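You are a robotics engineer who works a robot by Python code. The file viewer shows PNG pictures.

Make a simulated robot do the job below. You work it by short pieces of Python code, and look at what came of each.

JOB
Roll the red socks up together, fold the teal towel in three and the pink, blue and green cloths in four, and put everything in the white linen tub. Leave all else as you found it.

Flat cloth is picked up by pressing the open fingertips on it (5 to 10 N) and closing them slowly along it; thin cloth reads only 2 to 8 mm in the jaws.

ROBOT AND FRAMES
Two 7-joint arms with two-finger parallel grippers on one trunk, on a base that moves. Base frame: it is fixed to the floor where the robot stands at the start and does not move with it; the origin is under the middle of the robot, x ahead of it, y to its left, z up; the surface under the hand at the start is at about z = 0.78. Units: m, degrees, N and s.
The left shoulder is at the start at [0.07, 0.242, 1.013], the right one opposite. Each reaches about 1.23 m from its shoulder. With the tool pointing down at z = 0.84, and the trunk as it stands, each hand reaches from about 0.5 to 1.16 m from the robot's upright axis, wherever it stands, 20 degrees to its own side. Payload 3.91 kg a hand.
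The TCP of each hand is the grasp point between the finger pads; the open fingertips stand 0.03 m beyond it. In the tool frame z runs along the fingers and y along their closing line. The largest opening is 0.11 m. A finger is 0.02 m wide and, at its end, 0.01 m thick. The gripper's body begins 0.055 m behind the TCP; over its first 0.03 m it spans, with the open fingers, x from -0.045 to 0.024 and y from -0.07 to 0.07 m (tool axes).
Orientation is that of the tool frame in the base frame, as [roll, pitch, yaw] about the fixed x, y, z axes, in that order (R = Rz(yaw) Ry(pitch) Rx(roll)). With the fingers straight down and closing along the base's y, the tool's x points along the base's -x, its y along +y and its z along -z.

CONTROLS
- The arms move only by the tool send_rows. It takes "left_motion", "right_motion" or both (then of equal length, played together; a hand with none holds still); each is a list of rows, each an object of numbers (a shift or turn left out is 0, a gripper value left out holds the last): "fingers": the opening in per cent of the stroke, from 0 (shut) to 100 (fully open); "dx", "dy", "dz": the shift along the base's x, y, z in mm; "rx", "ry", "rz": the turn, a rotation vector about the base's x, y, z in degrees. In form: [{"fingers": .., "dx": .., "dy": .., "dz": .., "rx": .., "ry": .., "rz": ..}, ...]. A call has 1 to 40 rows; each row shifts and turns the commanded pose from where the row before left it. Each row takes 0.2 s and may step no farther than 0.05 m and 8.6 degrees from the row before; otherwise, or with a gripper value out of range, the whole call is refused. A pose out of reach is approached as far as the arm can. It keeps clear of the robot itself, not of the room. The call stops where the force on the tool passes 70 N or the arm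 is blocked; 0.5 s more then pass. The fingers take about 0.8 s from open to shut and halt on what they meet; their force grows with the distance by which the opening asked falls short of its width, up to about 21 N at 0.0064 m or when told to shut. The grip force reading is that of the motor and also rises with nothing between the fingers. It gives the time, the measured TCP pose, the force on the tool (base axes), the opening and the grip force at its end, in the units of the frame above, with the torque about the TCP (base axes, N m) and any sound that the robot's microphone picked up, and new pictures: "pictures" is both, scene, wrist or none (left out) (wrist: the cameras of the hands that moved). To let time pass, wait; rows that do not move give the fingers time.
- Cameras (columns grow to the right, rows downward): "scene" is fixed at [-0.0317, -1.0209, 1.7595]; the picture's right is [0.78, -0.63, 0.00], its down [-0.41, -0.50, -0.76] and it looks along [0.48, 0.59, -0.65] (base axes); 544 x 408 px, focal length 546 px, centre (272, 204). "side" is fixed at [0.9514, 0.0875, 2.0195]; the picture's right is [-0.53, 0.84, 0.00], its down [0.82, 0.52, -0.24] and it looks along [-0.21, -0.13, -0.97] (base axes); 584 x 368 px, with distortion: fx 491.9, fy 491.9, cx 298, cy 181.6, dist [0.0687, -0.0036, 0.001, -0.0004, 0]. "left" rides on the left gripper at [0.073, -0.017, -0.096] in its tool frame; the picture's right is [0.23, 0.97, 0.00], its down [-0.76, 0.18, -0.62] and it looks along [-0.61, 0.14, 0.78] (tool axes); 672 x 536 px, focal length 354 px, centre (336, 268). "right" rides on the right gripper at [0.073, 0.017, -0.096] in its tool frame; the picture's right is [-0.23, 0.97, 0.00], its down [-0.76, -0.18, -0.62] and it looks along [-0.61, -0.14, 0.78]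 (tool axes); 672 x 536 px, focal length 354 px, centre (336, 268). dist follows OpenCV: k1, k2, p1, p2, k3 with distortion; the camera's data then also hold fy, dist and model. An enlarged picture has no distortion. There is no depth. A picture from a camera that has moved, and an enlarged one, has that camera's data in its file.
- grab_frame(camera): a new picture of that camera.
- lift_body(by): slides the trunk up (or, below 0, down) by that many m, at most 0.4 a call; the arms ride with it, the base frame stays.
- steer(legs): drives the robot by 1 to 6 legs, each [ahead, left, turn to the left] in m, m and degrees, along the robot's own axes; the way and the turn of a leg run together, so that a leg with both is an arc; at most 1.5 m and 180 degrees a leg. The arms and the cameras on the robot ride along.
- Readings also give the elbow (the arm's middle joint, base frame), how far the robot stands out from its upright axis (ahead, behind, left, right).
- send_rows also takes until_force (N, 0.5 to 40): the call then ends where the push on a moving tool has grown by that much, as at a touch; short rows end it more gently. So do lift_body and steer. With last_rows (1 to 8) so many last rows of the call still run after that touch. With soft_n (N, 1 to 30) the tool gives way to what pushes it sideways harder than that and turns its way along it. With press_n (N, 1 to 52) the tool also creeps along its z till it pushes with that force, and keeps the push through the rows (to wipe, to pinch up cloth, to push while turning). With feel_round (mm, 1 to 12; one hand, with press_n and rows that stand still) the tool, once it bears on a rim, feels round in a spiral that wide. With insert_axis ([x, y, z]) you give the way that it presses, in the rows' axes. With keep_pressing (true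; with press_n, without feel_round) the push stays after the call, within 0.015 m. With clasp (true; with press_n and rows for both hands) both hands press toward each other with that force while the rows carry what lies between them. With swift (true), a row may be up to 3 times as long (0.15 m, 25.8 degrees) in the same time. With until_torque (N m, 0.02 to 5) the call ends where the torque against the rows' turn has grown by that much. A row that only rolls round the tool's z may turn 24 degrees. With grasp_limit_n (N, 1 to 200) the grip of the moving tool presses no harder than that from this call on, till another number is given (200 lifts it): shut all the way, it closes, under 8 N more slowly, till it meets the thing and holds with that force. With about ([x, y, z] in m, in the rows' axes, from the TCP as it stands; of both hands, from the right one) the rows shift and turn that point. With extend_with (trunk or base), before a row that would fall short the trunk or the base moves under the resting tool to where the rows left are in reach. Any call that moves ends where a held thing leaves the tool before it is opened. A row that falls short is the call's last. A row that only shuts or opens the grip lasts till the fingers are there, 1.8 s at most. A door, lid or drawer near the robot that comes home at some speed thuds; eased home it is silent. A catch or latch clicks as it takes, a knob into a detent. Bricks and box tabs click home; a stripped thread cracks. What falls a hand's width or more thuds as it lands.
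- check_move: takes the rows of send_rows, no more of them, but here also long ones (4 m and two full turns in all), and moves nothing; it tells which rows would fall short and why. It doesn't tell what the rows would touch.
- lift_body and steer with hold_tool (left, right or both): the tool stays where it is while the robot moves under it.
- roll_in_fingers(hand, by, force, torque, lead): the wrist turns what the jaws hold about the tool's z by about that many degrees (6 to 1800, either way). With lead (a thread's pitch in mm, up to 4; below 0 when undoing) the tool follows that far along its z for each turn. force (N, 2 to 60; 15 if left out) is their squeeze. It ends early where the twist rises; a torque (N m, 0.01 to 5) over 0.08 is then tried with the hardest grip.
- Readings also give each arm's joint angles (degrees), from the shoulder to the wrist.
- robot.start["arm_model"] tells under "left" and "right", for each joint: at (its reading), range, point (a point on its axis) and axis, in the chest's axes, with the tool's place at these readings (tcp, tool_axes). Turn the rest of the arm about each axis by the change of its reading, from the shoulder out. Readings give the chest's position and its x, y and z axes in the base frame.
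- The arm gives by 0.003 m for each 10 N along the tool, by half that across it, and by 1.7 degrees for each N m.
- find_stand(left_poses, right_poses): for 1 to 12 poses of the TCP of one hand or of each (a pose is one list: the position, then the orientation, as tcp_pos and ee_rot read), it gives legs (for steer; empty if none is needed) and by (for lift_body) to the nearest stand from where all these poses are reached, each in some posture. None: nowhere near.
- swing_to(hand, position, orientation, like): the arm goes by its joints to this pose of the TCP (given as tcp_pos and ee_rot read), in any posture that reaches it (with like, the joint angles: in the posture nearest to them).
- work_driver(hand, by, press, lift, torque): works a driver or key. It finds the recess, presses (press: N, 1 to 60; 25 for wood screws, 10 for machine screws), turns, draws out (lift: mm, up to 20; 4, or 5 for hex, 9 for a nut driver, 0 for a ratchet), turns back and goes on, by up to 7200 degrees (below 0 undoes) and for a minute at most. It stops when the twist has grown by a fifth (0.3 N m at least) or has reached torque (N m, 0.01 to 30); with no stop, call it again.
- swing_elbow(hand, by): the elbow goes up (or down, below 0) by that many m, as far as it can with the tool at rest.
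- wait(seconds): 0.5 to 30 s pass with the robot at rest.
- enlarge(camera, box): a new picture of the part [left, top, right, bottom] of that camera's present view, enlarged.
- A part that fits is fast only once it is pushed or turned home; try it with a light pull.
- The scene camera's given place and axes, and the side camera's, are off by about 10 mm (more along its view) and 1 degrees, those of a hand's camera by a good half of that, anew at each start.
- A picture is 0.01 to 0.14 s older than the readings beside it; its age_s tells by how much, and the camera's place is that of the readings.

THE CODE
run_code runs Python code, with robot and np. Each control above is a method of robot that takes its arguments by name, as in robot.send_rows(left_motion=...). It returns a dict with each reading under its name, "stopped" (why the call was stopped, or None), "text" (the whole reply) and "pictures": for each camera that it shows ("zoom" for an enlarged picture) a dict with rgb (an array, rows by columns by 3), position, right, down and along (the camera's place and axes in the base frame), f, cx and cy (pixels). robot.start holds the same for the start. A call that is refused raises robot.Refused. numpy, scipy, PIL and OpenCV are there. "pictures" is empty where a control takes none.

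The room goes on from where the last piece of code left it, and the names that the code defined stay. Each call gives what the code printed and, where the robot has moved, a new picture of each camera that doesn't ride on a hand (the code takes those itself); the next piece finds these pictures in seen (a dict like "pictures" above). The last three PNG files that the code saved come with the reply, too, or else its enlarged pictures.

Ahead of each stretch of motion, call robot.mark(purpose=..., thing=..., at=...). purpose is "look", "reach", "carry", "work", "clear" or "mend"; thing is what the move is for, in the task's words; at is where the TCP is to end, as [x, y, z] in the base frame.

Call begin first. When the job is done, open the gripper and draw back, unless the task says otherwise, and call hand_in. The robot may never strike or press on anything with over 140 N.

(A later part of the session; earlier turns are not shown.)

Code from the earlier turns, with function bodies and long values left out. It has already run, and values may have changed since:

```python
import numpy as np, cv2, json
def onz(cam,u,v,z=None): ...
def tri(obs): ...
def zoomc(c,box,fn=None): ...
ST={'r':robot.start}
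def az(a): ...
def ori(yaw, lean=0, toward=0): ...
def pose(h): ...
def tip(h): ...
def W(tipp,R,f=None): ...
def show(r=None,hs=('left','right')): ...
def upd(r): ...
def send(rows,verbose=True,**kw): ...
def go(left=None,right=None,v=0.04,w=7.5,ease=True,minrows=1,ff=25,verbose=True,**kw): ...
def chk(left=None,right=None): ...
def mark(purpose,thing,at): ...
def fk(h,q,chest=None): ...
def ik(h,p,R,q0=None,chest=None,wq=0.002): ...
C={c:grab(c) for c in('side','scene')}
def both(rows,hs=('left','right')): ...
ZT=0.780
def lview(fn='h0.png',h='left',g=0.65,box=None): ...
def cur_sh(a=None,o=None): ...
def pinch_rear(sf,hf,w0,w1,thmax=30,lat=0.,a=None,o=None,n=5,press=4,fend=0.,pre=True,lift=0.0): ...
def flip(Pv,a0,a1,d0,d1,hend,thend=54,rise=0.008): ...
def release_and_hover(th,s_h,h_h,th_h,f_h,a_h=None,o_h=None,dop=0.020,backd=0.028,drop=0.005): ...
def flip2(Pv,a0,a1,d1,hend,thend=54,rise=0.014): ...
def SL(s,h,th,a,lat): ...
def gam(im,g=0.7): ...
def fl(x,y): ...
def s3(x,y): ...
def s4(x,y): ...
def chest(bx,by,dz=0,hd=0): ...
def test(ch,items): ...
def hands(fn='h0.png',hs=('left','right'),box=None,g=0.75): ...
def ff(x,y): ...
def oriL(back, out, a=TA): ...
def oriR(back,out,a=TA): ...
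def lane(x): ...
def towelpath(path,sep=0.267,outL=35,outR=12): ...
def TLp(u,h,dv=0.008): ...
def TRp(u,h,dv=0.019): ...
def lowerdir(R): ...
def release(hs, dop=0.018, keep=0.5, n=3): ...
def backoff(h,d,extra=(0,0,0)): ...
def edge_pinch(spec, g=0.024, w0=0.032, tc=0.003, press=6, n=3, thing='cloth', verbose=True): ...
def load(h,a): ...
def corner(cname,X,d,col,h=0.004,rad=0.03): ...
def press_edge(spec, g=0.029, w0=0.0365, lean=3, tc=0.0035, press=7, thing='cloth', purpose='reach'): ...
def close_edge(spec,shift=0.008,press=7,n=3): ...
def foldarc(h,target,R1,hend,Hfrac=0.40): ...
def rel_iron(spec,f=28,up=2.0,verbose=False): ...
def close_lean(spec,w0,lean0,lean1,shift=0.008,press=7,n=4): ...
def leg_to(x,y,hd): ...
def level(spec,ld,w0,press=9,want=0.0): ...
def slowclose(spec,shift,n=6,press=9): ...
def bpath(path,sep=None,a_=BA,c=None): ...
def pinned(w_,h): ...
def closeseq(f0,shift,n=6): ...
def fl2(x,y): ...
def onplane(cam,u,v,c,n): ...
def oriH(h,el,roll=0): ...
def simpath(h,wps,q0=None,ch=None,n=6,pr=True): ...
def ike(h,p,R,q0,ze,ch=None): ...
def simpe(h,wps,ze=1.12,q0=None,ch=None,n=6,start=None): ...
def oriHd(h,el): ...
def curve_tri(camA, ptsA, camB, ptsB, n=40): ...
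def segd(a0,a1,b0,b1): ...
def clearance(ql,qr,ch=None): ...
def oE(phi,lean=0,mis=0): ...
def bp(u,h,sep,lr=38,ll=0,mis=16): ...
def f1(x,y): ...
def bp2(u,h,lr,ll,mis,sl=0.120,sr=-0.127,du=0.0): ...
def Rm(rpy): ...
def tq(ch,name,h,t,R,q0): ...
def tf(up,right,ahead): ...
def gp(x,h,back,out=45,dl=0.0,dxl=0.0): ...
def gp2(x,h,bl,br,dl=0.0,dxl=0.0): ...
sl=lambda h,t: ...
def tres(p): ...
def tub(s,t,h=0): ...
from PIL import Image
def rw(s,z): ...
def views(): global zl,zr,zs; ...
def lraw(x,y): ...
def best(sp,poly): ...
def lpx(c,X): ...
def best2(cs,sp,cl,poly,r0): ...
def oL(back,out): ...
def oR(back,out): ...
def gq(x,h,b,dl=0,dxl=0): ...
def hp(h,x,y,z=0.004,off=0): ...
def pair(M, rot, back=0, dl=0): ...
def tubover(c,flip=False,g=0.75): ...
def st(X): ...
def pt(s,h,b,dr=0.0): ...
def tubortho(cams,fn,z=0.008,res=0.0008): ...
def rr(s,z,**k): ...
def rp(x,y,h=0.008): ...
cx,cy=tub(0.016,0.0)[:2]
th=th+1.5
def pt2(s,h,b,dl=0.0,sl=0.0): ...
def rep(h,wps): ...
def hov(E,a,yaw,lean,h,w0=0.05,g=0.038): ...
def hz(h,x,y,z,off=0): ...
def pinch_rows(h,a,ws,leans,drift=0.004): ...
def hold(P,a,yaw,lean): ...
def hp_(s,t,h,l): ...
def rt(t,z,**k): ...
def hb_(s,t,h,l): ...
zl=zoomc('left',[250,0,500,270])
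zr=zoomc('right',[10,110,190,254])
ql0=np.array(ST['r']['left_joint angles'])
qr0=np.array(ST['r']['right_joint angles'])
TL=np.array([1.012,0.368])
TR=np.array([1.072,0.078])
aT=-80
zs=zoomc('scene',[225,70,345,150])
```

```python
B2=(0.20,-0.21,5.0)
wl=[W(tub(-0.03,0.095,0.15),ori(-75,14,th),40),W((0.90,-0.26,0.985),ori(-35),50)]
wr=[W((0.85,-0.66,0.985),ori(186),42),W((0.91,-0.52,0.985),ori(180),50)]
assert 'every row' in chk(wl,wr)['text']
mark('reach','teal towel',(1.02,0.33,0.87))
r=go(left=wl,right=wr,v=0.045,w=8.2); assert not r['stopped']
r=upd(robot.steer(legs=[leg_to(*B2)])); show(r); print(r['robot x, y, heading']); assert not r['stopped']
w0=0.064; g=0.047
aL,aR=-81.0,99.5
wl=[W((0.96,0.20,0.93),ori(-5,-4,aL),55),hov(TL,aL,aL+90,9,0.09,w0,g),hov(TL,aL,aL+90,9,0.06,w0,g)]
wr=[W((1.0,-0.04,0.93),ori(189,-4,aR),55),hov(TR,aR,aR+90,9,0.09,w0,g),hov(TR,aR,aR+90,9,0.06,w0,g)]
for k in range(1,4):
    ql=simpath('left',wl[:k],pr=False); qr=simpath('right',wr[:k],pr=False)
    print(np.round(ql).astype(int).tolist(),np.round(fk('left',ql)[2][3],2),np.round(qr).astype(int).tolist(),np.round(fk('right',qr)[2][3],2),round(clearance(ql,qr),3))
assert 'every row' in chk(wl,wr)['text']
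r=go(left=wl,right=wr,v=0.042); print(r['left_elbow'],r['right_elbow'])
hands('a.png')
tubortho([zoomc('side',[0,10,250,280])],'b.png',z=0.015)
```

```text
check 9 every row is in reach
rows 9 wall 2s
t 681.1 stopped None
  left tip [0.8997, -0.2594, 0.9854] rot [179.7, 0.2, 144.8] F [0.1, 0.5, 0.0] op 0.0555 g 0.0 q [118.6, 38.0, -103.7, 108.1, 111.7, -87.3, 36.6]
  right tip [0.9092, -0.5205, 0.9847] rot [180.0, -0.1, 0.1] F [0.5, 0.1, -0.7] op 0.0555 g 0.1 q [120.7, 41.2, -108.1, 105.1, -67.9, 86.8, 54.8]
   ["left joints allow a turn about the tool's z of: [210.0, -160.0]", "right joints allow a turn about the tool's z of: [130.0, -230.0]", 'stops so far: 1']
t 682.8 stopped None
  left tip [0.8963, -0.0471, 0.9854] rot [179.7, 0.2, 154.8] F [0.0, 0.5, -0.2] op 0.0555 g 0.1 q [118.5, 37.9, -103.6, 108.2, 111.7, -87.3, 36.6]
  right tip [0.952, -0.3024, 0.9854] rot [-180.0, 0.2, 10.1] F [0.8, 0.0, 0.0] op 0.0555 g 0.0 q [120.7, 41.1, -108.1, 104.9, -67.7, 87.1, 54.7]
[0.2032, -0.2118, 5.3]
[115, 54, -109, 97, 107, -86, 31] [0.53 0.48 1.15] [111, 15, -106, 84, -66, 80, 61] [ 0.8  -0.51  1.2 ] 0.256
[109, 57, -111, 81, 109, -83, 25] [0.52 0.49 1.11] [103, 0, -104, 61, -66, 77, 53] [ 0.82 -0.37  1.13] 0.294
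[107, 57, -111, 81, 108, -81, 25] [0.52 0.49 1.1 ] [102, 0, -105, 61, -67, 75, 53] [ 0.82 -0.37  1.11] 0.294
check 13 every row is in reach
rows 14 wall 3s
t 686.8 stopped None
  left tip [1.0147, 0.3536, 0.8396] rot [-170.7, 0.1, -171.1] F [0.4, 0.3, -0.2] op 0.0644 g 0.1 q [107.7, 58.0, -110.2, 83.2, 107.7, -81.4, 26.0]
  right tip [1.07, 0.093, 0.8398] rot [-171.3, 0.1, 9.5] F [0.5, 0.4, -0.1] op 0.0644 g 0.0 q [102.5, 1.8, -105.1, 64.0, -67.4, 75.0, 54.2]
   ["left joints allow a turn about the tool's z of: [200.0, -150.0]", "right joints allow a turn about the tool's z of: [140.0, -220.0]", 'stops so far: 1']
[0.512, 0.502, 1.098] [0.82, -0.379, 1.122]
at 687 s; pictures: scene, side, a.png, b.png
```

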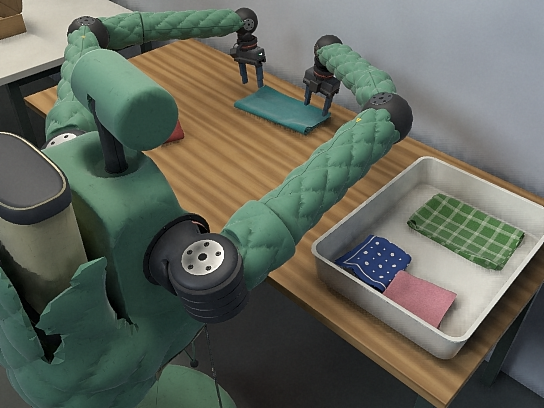

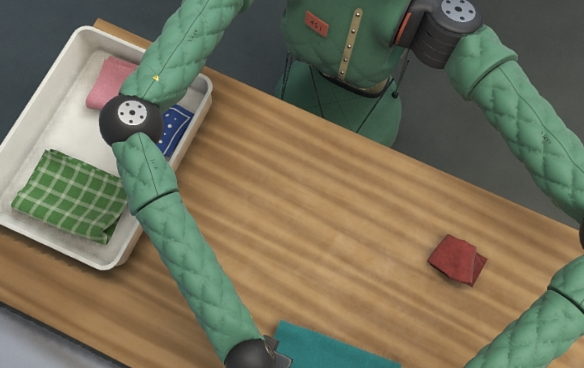

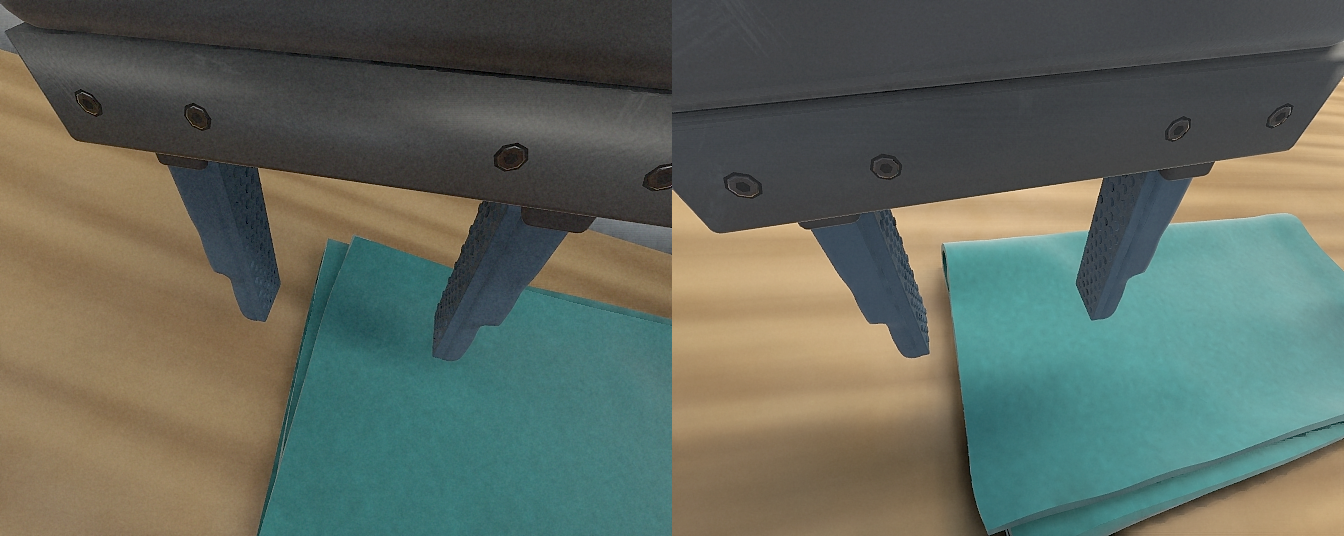

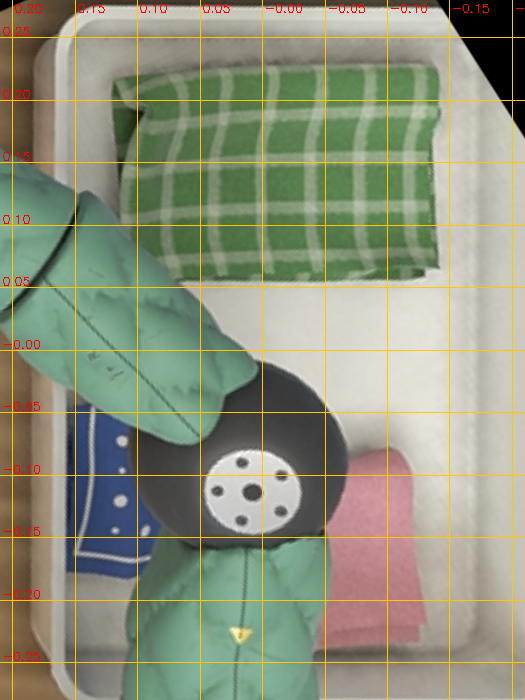

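```python
def hp(h,x,y,z=0.004,off=0): return np.round(onz(C[h],672-(x-off),536-y,ZT+z),4)
for n_,p,z in (('far bot',(328,240),0.008),('far top',(354,237),0.018),('bot',(312,305),0.005),('bot',(292,390),0.004),('bot',(270,490),0.004),('top',(330,305),0.013),('top',(300,385),0.011),('top',(275,480),0.012)): print('L',n_,hp('left',*p,z))
for n_,p,z in (('near',(942,245),0.02),('top',(953,320),0.012),('top',(962,400),0.012),('top',(975,490),0.016),('far top',(988,530),0.02)): print('R',n_,hp('right',*p,z,off=672))
zs=zoomc('scene',[285,95,345,140]); Image.fromarray(gam(zs['rgb'],0.6)).resize((1088,816)).save('c.png')
zl=zoomc('left',[280,0,480,320]); zr=zoomc('right',[300,0,500,320])
Image.fromarray(np.hstack([gam(zl['rgb'][::-1,::-1],0.6),gam(zr['rgb'][::-1,::-1],0.7)])).save('a.png')
```

```text
L far bot [1.0927 0.388  0.788 ]
L far top [1.0948 0.3724 0.798 ]
L bot [1.0447 0.3776 0.785 ]
L bot [0.9963 0.3666 0.784 ]
L bot [0.9547 0.3566 0.784 ]
L top [1.0447 0.3675 0.793 ]
L top [0.9979 0.3637 0.791 ]
L top [0.958  0.3562 0.792 ]
R near [0.9965 0.062  0.8   ]
R top [1.0451 0.0706 0.792 ]
R top [1.0889 0.0763 0.792 ]
R top [1.1263 0.082  0.796 ]
R far top [1.1398 0.0865 0.8   ]
at 687 s; pictures: c.png, a.png
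```

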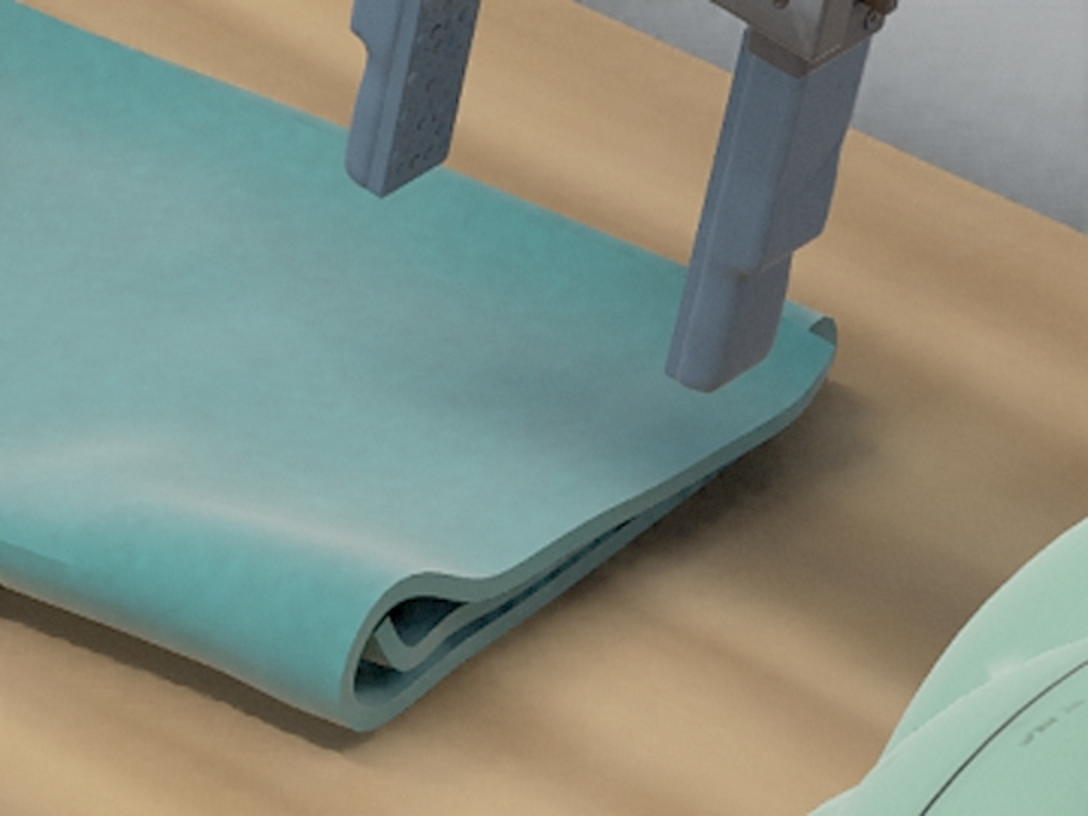

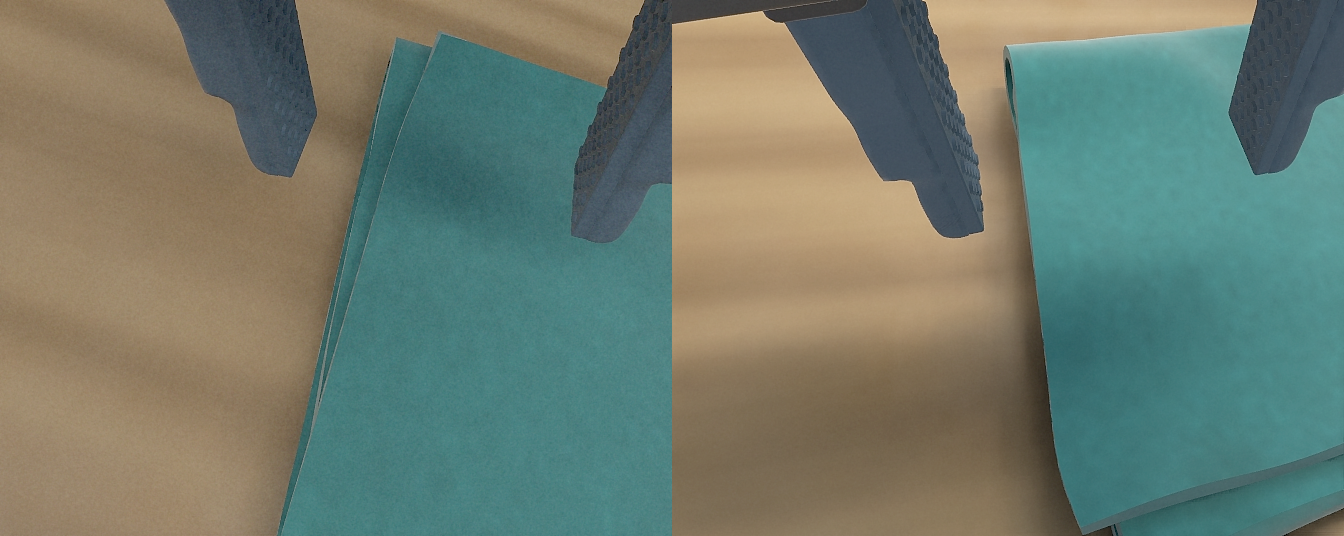

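```python
aL,aR=-79.0,99.5; w0=0.056
EL=(1.012,0.3702); ER=(1.069,0.0742)
kw=dict(left=[hov(EL,aL,aL+90,9,0.011,w0,0.043)],right=[hov(ER,aR,aR+90,9,0.011,w0,0.044)])
mark('reach','teal towel',kw['left'][0][0])
go(**kw,v=0.015,verbose=False)
r=send(both([dict(dz=0)]*5),press_n=8,verbose=False)
print({h:(load(h,a_),round(tip(h)[2],4),r[h+'_contact_force']) for h,a_ in (('left',aL),('right',aR))})
hands('b.png',box=[150,80,520,376])
zs=zoomc('scene',[285,95,345,140]); Image.fromarray(gam(zs['rgb'],0.6)).resize((1088,816)).save('c.png')
```

```text
{'left': (-0.0098, np.float64(0.7862), [0.5, 1.9, 7.9]), 'right': (-0.0201, np.float64(0.7856), [0.3, -1.0, 9.1])}
at 689 s; pictures: scene, side, b.png, c.png
```

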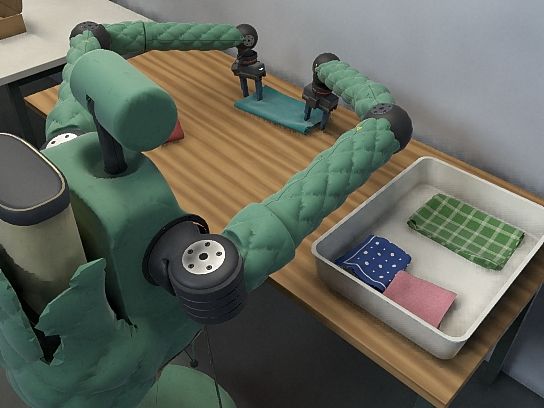

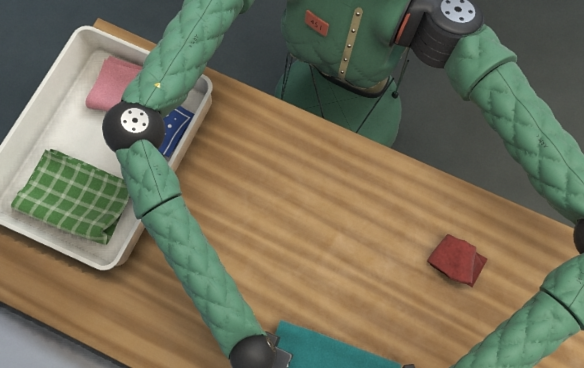

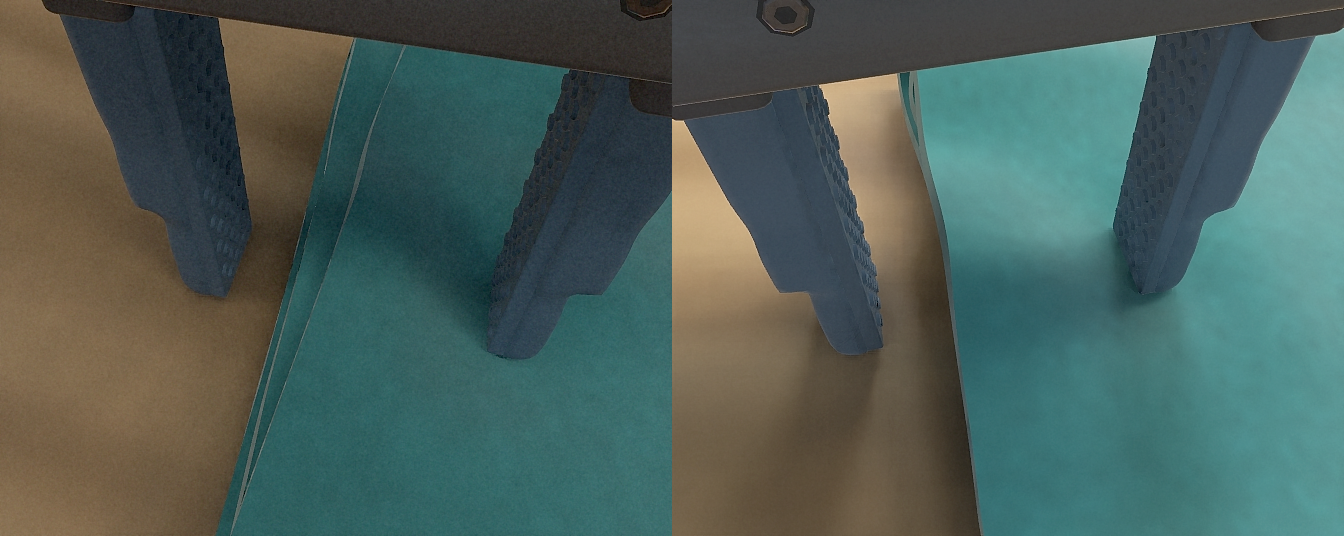

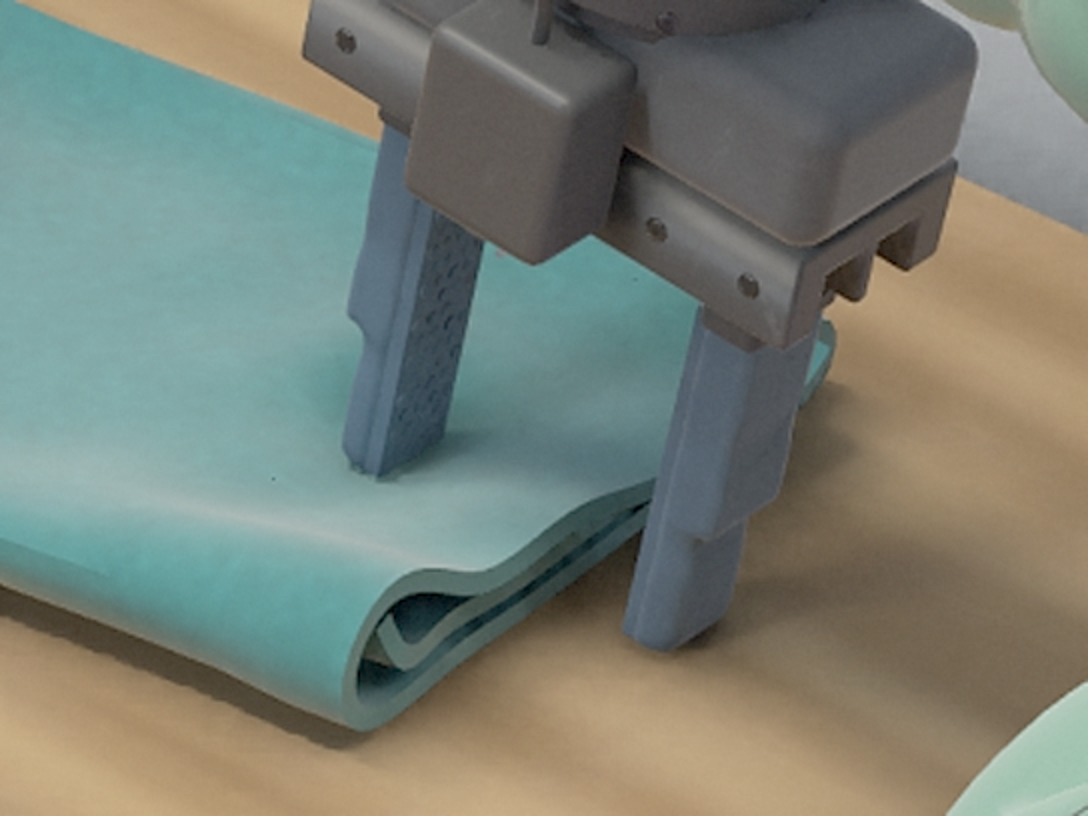

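```python
ws=[0.050,0.044,0.038,0.032,0.026,0.021,0.0165]; ls=[8.8,9.8,11,12.5,14.5,16.5,18]
rl=pinch_rows('left',aL,ws,ls,0.001); rr_=pinch_rows('right',aR,ws,ls,0.001)
mark('work','teal towel',pose('left')[0]+0.012*az(aL))
r=send({'left_motion':rl,'right_motion':rr_},press_n=8)
mark('carry','teal towel',pose('left')[0]+[0,0,0.045])
uL_=az(aL)*1000; uR_=az(aR)*1000
def lift(u): return [dict(fingers=0.,dz=3),dict(fingers=0.,dz=4),dict(dz=12,dx=float(u[0]*0.001),dy=float(u[1]*0.001)),dict(dz=16,dx=float(u[0]*0.002),dy=float(u[1]*0.002)),dict(dz=10,dx=float(u[0]*0.001),dy=float(u[1]*0.001))]
r=send({'left_motion':lift(uL_),'right_motion':lift(uR_)})
hands('b.png',box=[100,0,570,375])
zs=zoomc('scene',[225,55,345,145]); Image.fromarray(gam(zs['rgb'],0.6)).resize((1088,816)).save('c.png')
```

```text
left lean0 8.8
right lean0 8.7
rows 11 wall 12s
t 692.0 stopped None
  left tip [1.0191, 0.3349, 0.7861] rot [-161.5, -0.1, -169.1] F [0.3, 1.0, 7.7] op 0.0148 g 20.8 q [101.3, 59.0, -107.7, 82.4, 113.5, -74.3, 24.4]
  right tip [1.0634, 0.11, 0.7859] rot [-161.1, -0.2, 9.6] F [0.8, 0.4, 8.4] op 0.0129 g 21.0 q [96.8, 4.3, -102.7, 66.5, -68.0, 65.6, 53.1]
   ["left joints allow a turn about the tool's z of: [200.0, -160.0]", "right joints allow a turn about the tool's z of: [140.0, -220.0]", 'stops so far: 1']
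rows 5 wall 8s
t 693.9 stopped None
  left tip [1.0193, 0.3315, 0.8269] rot [-161.7, -0.2, -169.0] F [0.4, 0.1, -0.7] op 0.0137 g 20.0 q [103.3, 59.1, -105.9, 82.9, 113.3, -77.8, 26.1]
  right tip [1.0628, 0.1141, 0.8264] rot [-161.4, -0.2, 9.5] F [0.3, 0.5, -0.9] op 0.0122 g 21.2 q [99.0, 4.1, -101.4, 66.4, -67.0, 67.9, 53.7]
   ["left joints allow a turn about the tool's z of: [200.0, -150.0]", "right joints allow a turn about the tool's z of: [140.0, -220.0]", 'stops so far: 1']
at 694 s; pictures: scene, side, b.png, c.png
```

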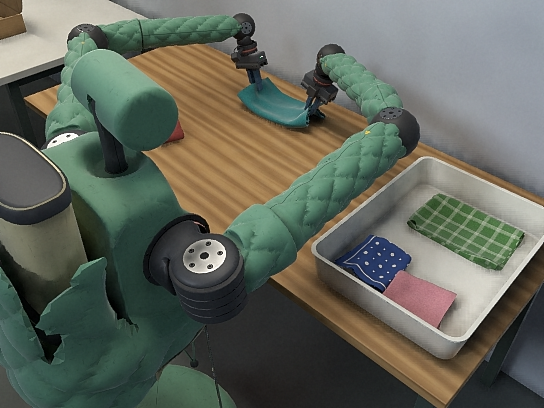

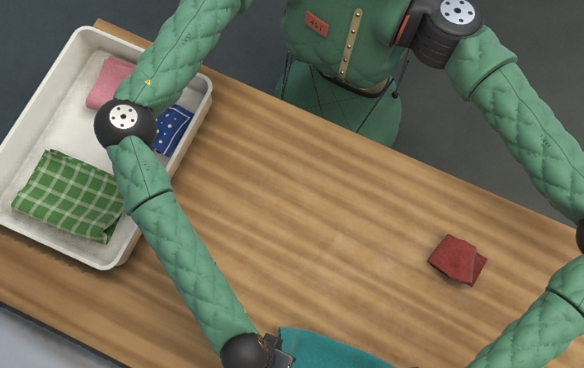

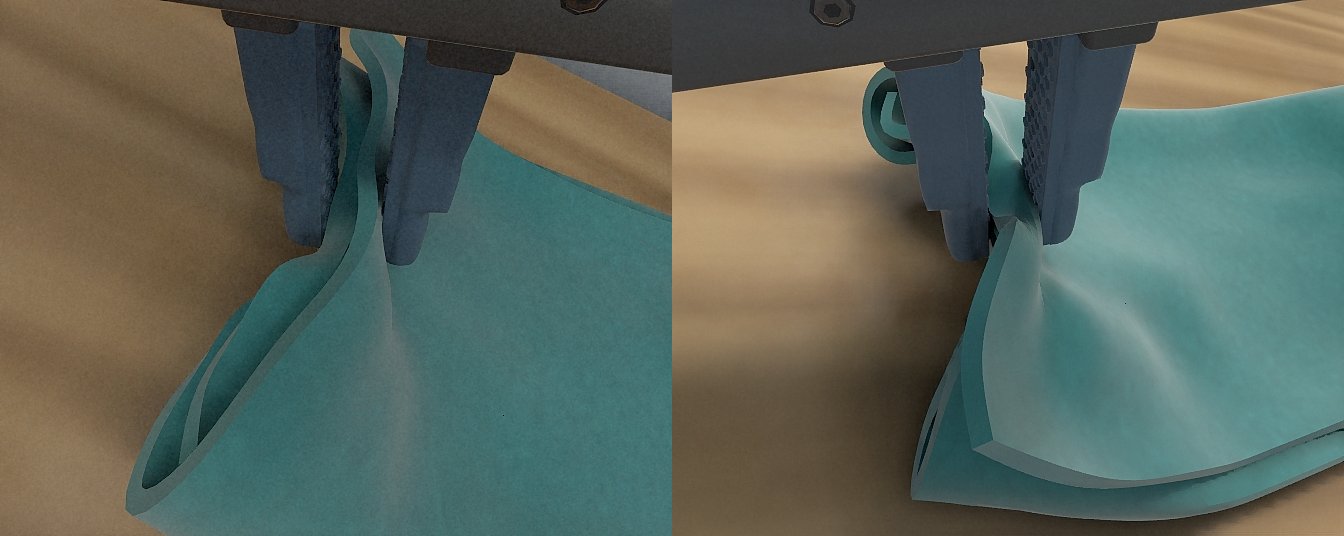

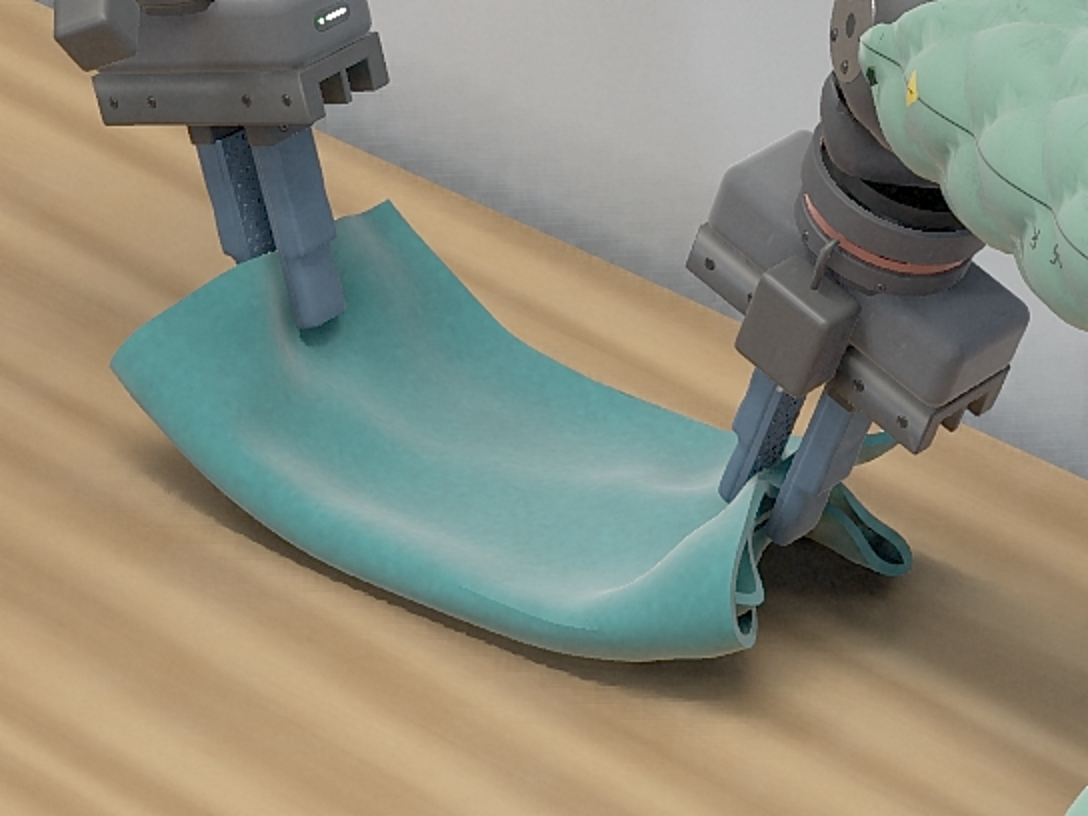

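```python
import inspect
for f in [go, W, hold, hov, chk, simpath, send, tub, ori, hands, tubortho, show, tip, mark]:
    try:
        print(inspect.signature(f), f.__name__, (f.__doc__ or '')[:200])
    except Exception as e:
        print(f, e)
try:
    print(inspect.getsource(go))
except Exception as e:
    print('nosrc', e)
print(tip('left'), tip('right'), th, cx, cy)
from PIL import Image
a=robot.grab_frame(camera='scene')['pictures']['scene']['rgb']
b=robot.grab_frame(camera='side')['pictures']['side']['rgb']
Image.fromarray(a).resize((1088,816)).save('a.png')
Image.fromarray(b).resize((1168,736)).save('b.png')
l=robot.grab_frame(camera='left')['pictures']['left']['rgb']
r=robot.grab_frame(camera='right')['pictures']['right']['rgb']
Image.fromarray(np.hstack([l,r])).save('c.png')
```

```text
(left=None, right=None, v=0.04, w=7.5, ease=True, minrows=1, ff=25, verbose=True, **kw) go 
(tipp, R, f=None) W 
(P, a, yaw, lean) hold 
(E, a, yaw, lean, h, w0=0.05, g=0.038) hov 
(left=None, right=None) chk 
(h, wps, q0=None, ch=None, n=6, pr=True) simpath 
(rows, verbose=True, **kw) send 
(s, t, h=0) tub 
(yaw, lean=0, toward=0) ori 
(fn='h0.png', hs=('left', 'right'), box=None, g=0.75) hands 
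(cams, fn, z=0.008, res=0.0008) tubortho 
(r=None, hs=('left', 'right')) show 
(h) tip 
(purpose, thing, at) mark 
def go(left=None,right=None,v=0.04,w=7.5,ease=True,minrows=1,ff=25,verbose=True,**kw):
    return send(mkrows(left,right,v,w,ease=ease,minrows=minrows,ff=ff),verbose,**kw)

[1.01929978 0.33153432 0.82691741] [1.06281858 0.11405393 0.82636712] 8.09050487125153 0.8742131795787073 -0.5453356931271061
at 694 s; pictures: a.png, b.png, c.png
```

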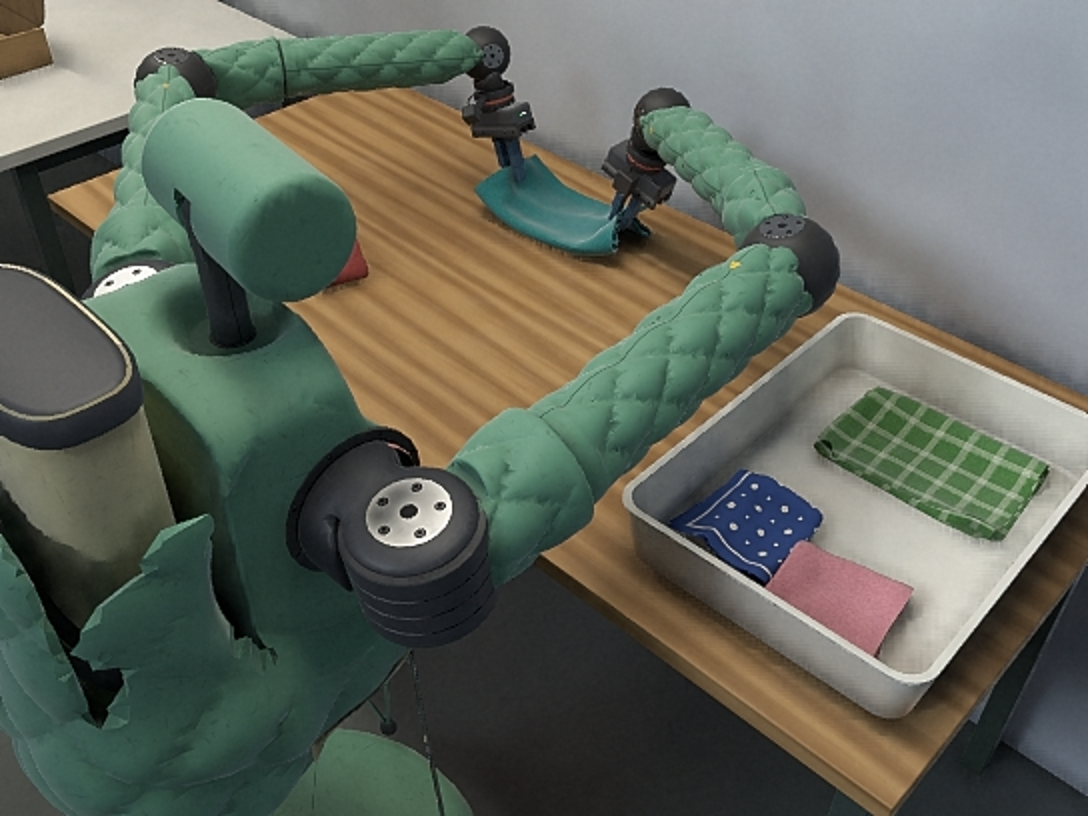

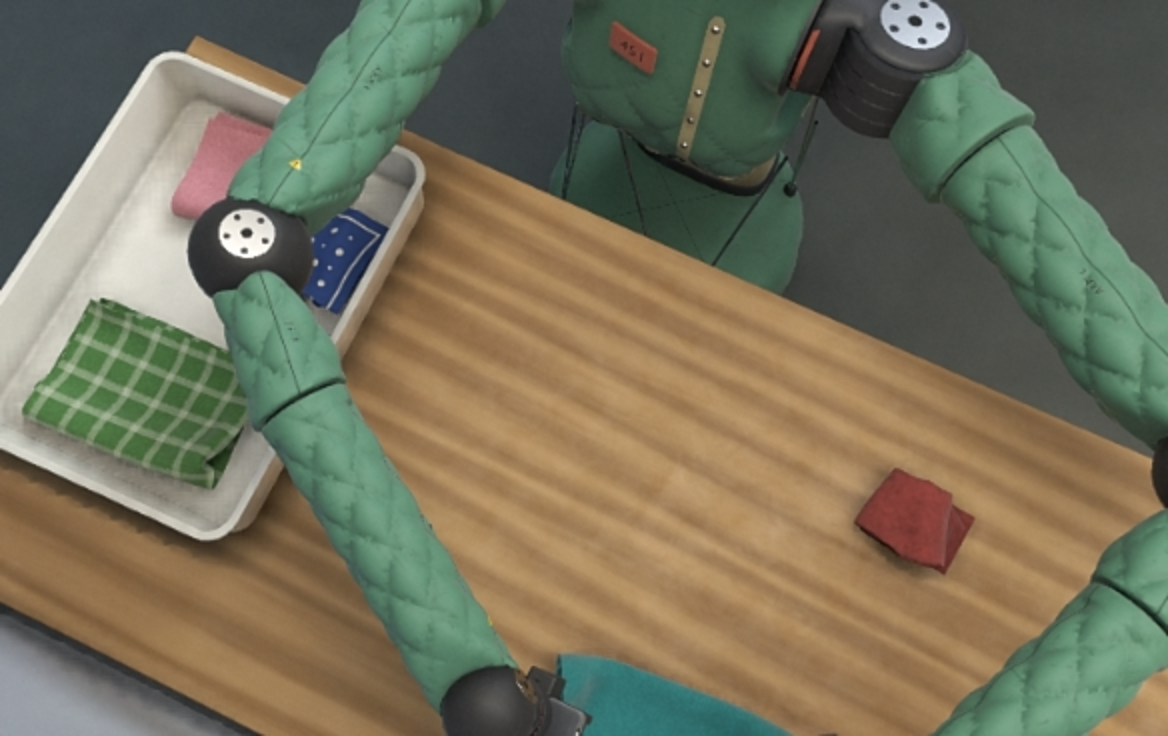

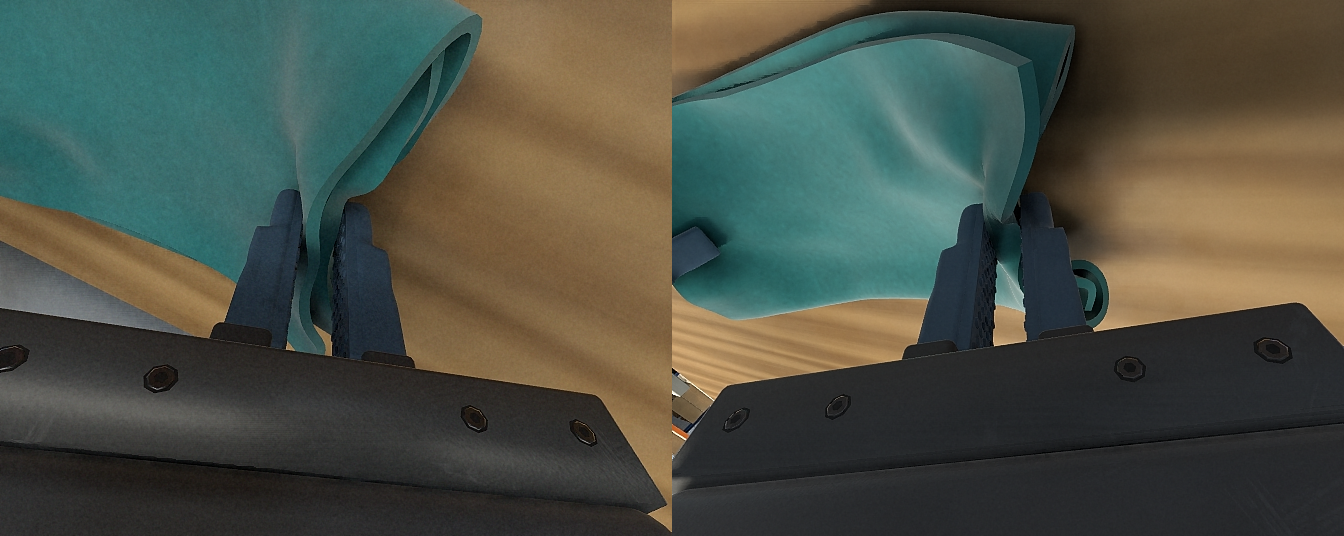

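```python
z=robot.enlarge(camera='scene',box=[220,50,350,148])['pictures']['zoom']['rgb']
Image.fromarray(z).save('a.png')
```

```text
at 694 s; pictures: a.png
```

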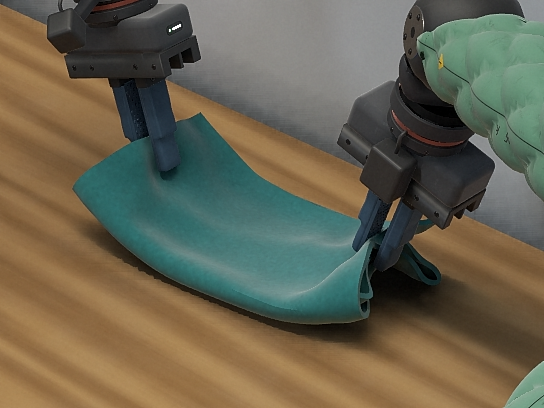

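```python
def ham(M,azi,half,lean,f=0):
    M=np.array(M,float); u=az(azi+90)
    return (W(M+half*u,ori(azi,lean,azi+90),f), W(M-half*u,ori(azi+180,lean,azi-90),f))
ZT=0.780
P=[ham((1.030,0.205,ZT+0.15),10.5,0.111,17),
   ham((0.975,0.00,ZT+0.225),10,0.111,14),
   ham((0.92,-0.28,ZT+0.24),9,0.111,9),
   ham(tub(0.005,0.01,0.215),th,0.111,4),
   ham(tub(0.005,0.0,0.10),th,0.111,0),
   ham(tub(0.005,0.0,0.028),th,0.114,0)]
Lw=[p[0] for p in P]; Rw=[p[1] for p in P]
ql=qr=None
for i in range(len(P)):
    ql=simpath('left',Lw[:i+1],pr=False); qr=simpath('right',Rw[:i+1],pr=False)
    print(i,np.round(ql).astype(int),np.round(qr).astype(int),'clr %.3f'%clearance(ql,qr),np.round(fk('left',ql)[2][3],2),np.round(fk('right',qr)[2][3],2))
chk(Lw,Rw)
print({h:[j['range'] for j in robot.start['arm_model'][h]['joints']] if 'joints' in robot.start['arm_model'][h] else list(robot.start['arm_model'][h].keys()) for h in ('left','right')})
```

```text
0 [ 109   58 -104   83  114  -85   29] [104   5 -99  66 -64  75  53] clr 0.275 [0.51 0.5  1.11] [ 0.82 -0.41  1.14]
1 [ 116   51 -103   99  115  -84   51] [112  26 -99  90 -63  79  57] clr 0.266 [0.55 0.46 1.16] [ 0.78 -0.61  1.2 ]
2 [ 118   29 -101  103  117  -79   75] [ 118   53 -101  106  -65   89   49] clr 0.250 [0.66 0.31 1.24] [ 0.65 -0.82  1.17]
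3 [ 118    3 -100   91  119  -78   87] [ 121   75 -104  109  -74  100   32] clr 0.235 [0.73 0.07 1.26] [ 0.5  -0.94  1.1 ]
4 [ 114   -1 -106   92  114  -75   89] [ 115   77 -109  112  -83   93   32] clr 0.222 [0.75 0.04 1.22] [ 0.49 -0.95  1.07]
5 [ 110   -2 -109   93  110  -70   90] [ 111   77 -112  113  -87   87   32] clr 0.228 [0.76 0.03 1.18] [ 0.49 -0.95  1.06]
check 28 every row is in reach
{'left': ['at', 'range', 'point', 'axis', 'slides', 'tcp', 'tool_axes'], 'right': ['at', 'range', 'point', 'axis', 'slides', 'tcp', 'tool_axes']}
at 694 s; pictures: scene, side
```

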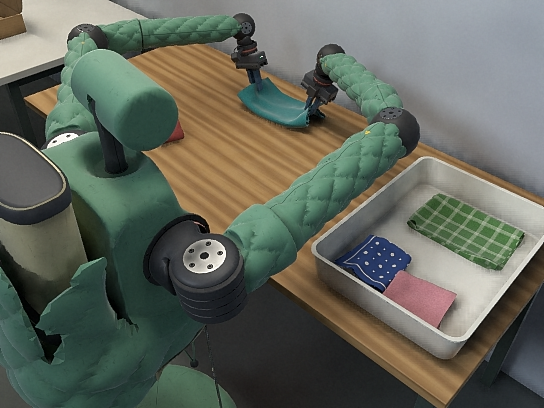

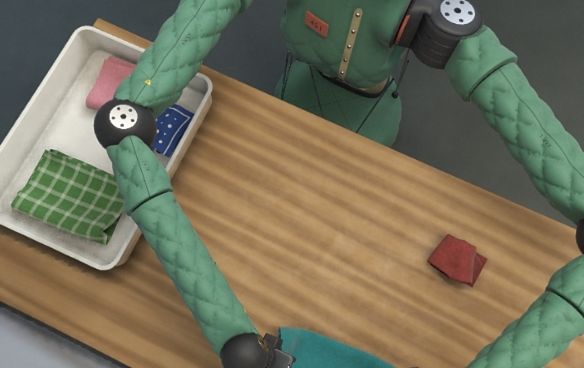

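```python
print(robot.start['arm_model']['left']['range'], robot.start['arm_model']['right']['range'])
mark('carry','teal towel',Lw[-1][0])
r=go(Lw[:1],Rw[:1],v=0.025)
z=robot.enlarge(camera='scene',box=[215,20,355,125])['pictures']['zoom']['rgb']
Image.fromarray(z).resize((1088,816)).save('a.png')
hands('h0.png')
```

```text
[[-66.0, 170.0], [-23.0, 147.0], [-147.0, 147.0], [2.0, 144.0], [-164.0, 164.0], [-115.0, 115.0], [-172.0, 172.0]] [[-66.0, 170.0], [-23.0, 147.0], [-147.0, 147.0], [2.0, 144.0], [-164.0, 164.0], [-115.0, 115.0], [-172.0, 172.0]]
rows 6 wall 7s
t 695.7 stopped None
  left tip [1.0098, 0.3143, 0.9294] rot [-163.3, 0.1, -169.5] F [0.5, 0.0, -0.9] op 0.0137 g 20.0 q [111.0, 58.3, -105.8, 84.3, 114.6, -84.4, 29.7]
  right tip [1.0506, 0.0961, 0.9307] rot [-162.9, 0.1, 10.5] F [0.6, 0.7, -1.0] op 0.0122 g 21.0 q [105.1, 5.7, -98.6, 67.9, -63.9, 74.7, 54.2]
   ["left joints allow a turn about the tool's z of: [200.0, -150.0]", "right joints allow a turn about the tool's z of: [140.0, -220.0]", 'stops so far: 1']
at 696 s; pictures: scene, side, a.png, h0.png
```

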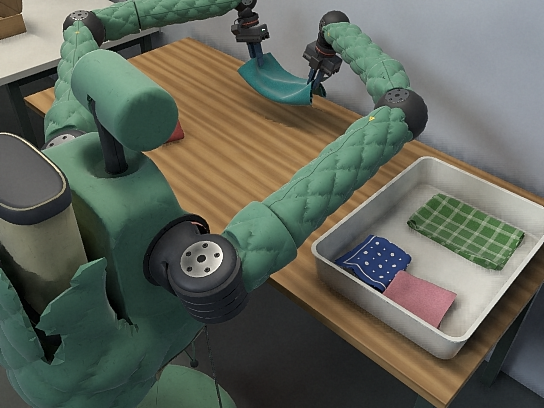

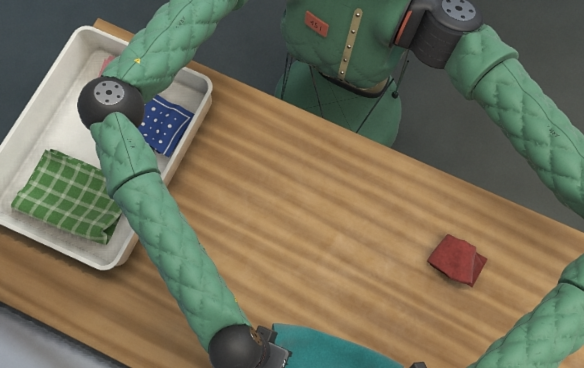

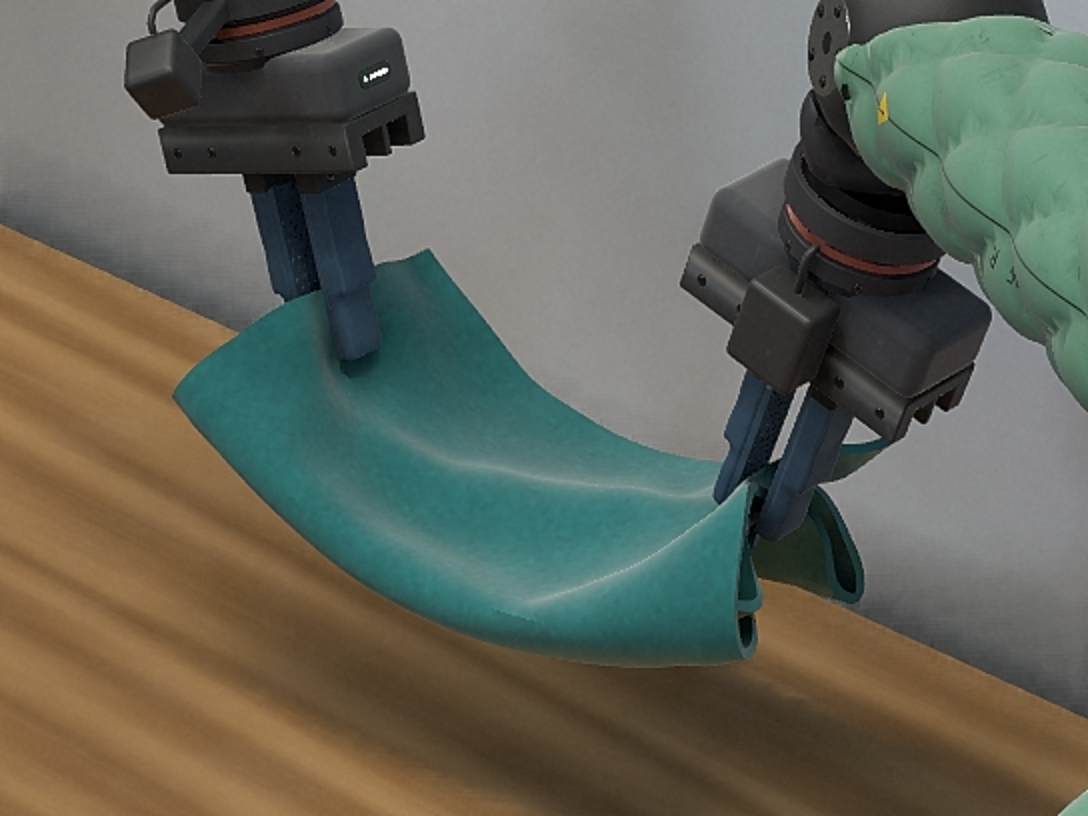

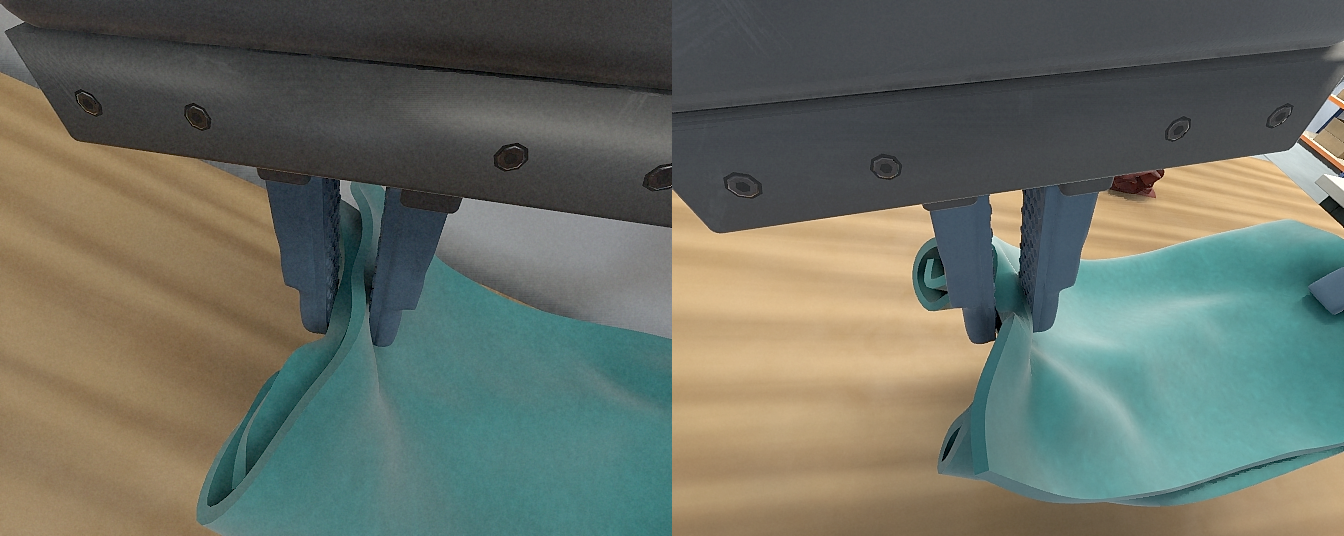

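```python
P=[ham((0.980,0.00,ZT+0.215),10,0.111,15),
   ham((0.925,-0.28,ZT+0.225),9,0.111,12),
   ham(tub(0.005,0.015,0.205),th,0.111,7),
   ham(tub(0.005,0.0,0.115),th,0.111,2)]
Lw=[p[0] for p in P]; Rw=[p[1] for p in P]
mark('carry','teal towel',Lw[-1][0])
r=go(Lw,Rw,v=0.032)
z=robot.enlarge(camera='scene',box=[300,110,544,293])['pictures']['zoom']['rgb']
Image.fromarray(z).resize((1088,816)).save('a.png')
hands('h0.png')
```

```text
rows 29 wall 33s
t 702.9 stopped None
  left tip [0.864, -0.4344, 0.8961] rot [-178.1, 0.0, -171.6] F [0.2, 0.2, -0.9] op 0.0133 g 20.0 q [115.5, 0.7, -105.3, 93.6, 115.0, -72.8, 89.2]
  right tip [0.8943, -0.6536, 0.8946] rot [-178.0, -0.1, 8.1] F [0.4, 0.8, -0.7] op 0.0122 g 20.9 q [114.8, 77.2, -105.8, 112.9, -80.6, 94.3, 32.6]
   ["left joints allow a turn about the tool's z of: [260.0, -110.0]", "right joints allow a turn about the tool's z of: [140.0, -200.0]", 'stops so far: 1']
at 703 s; pictures: scene, side, a.png, h0.png
```

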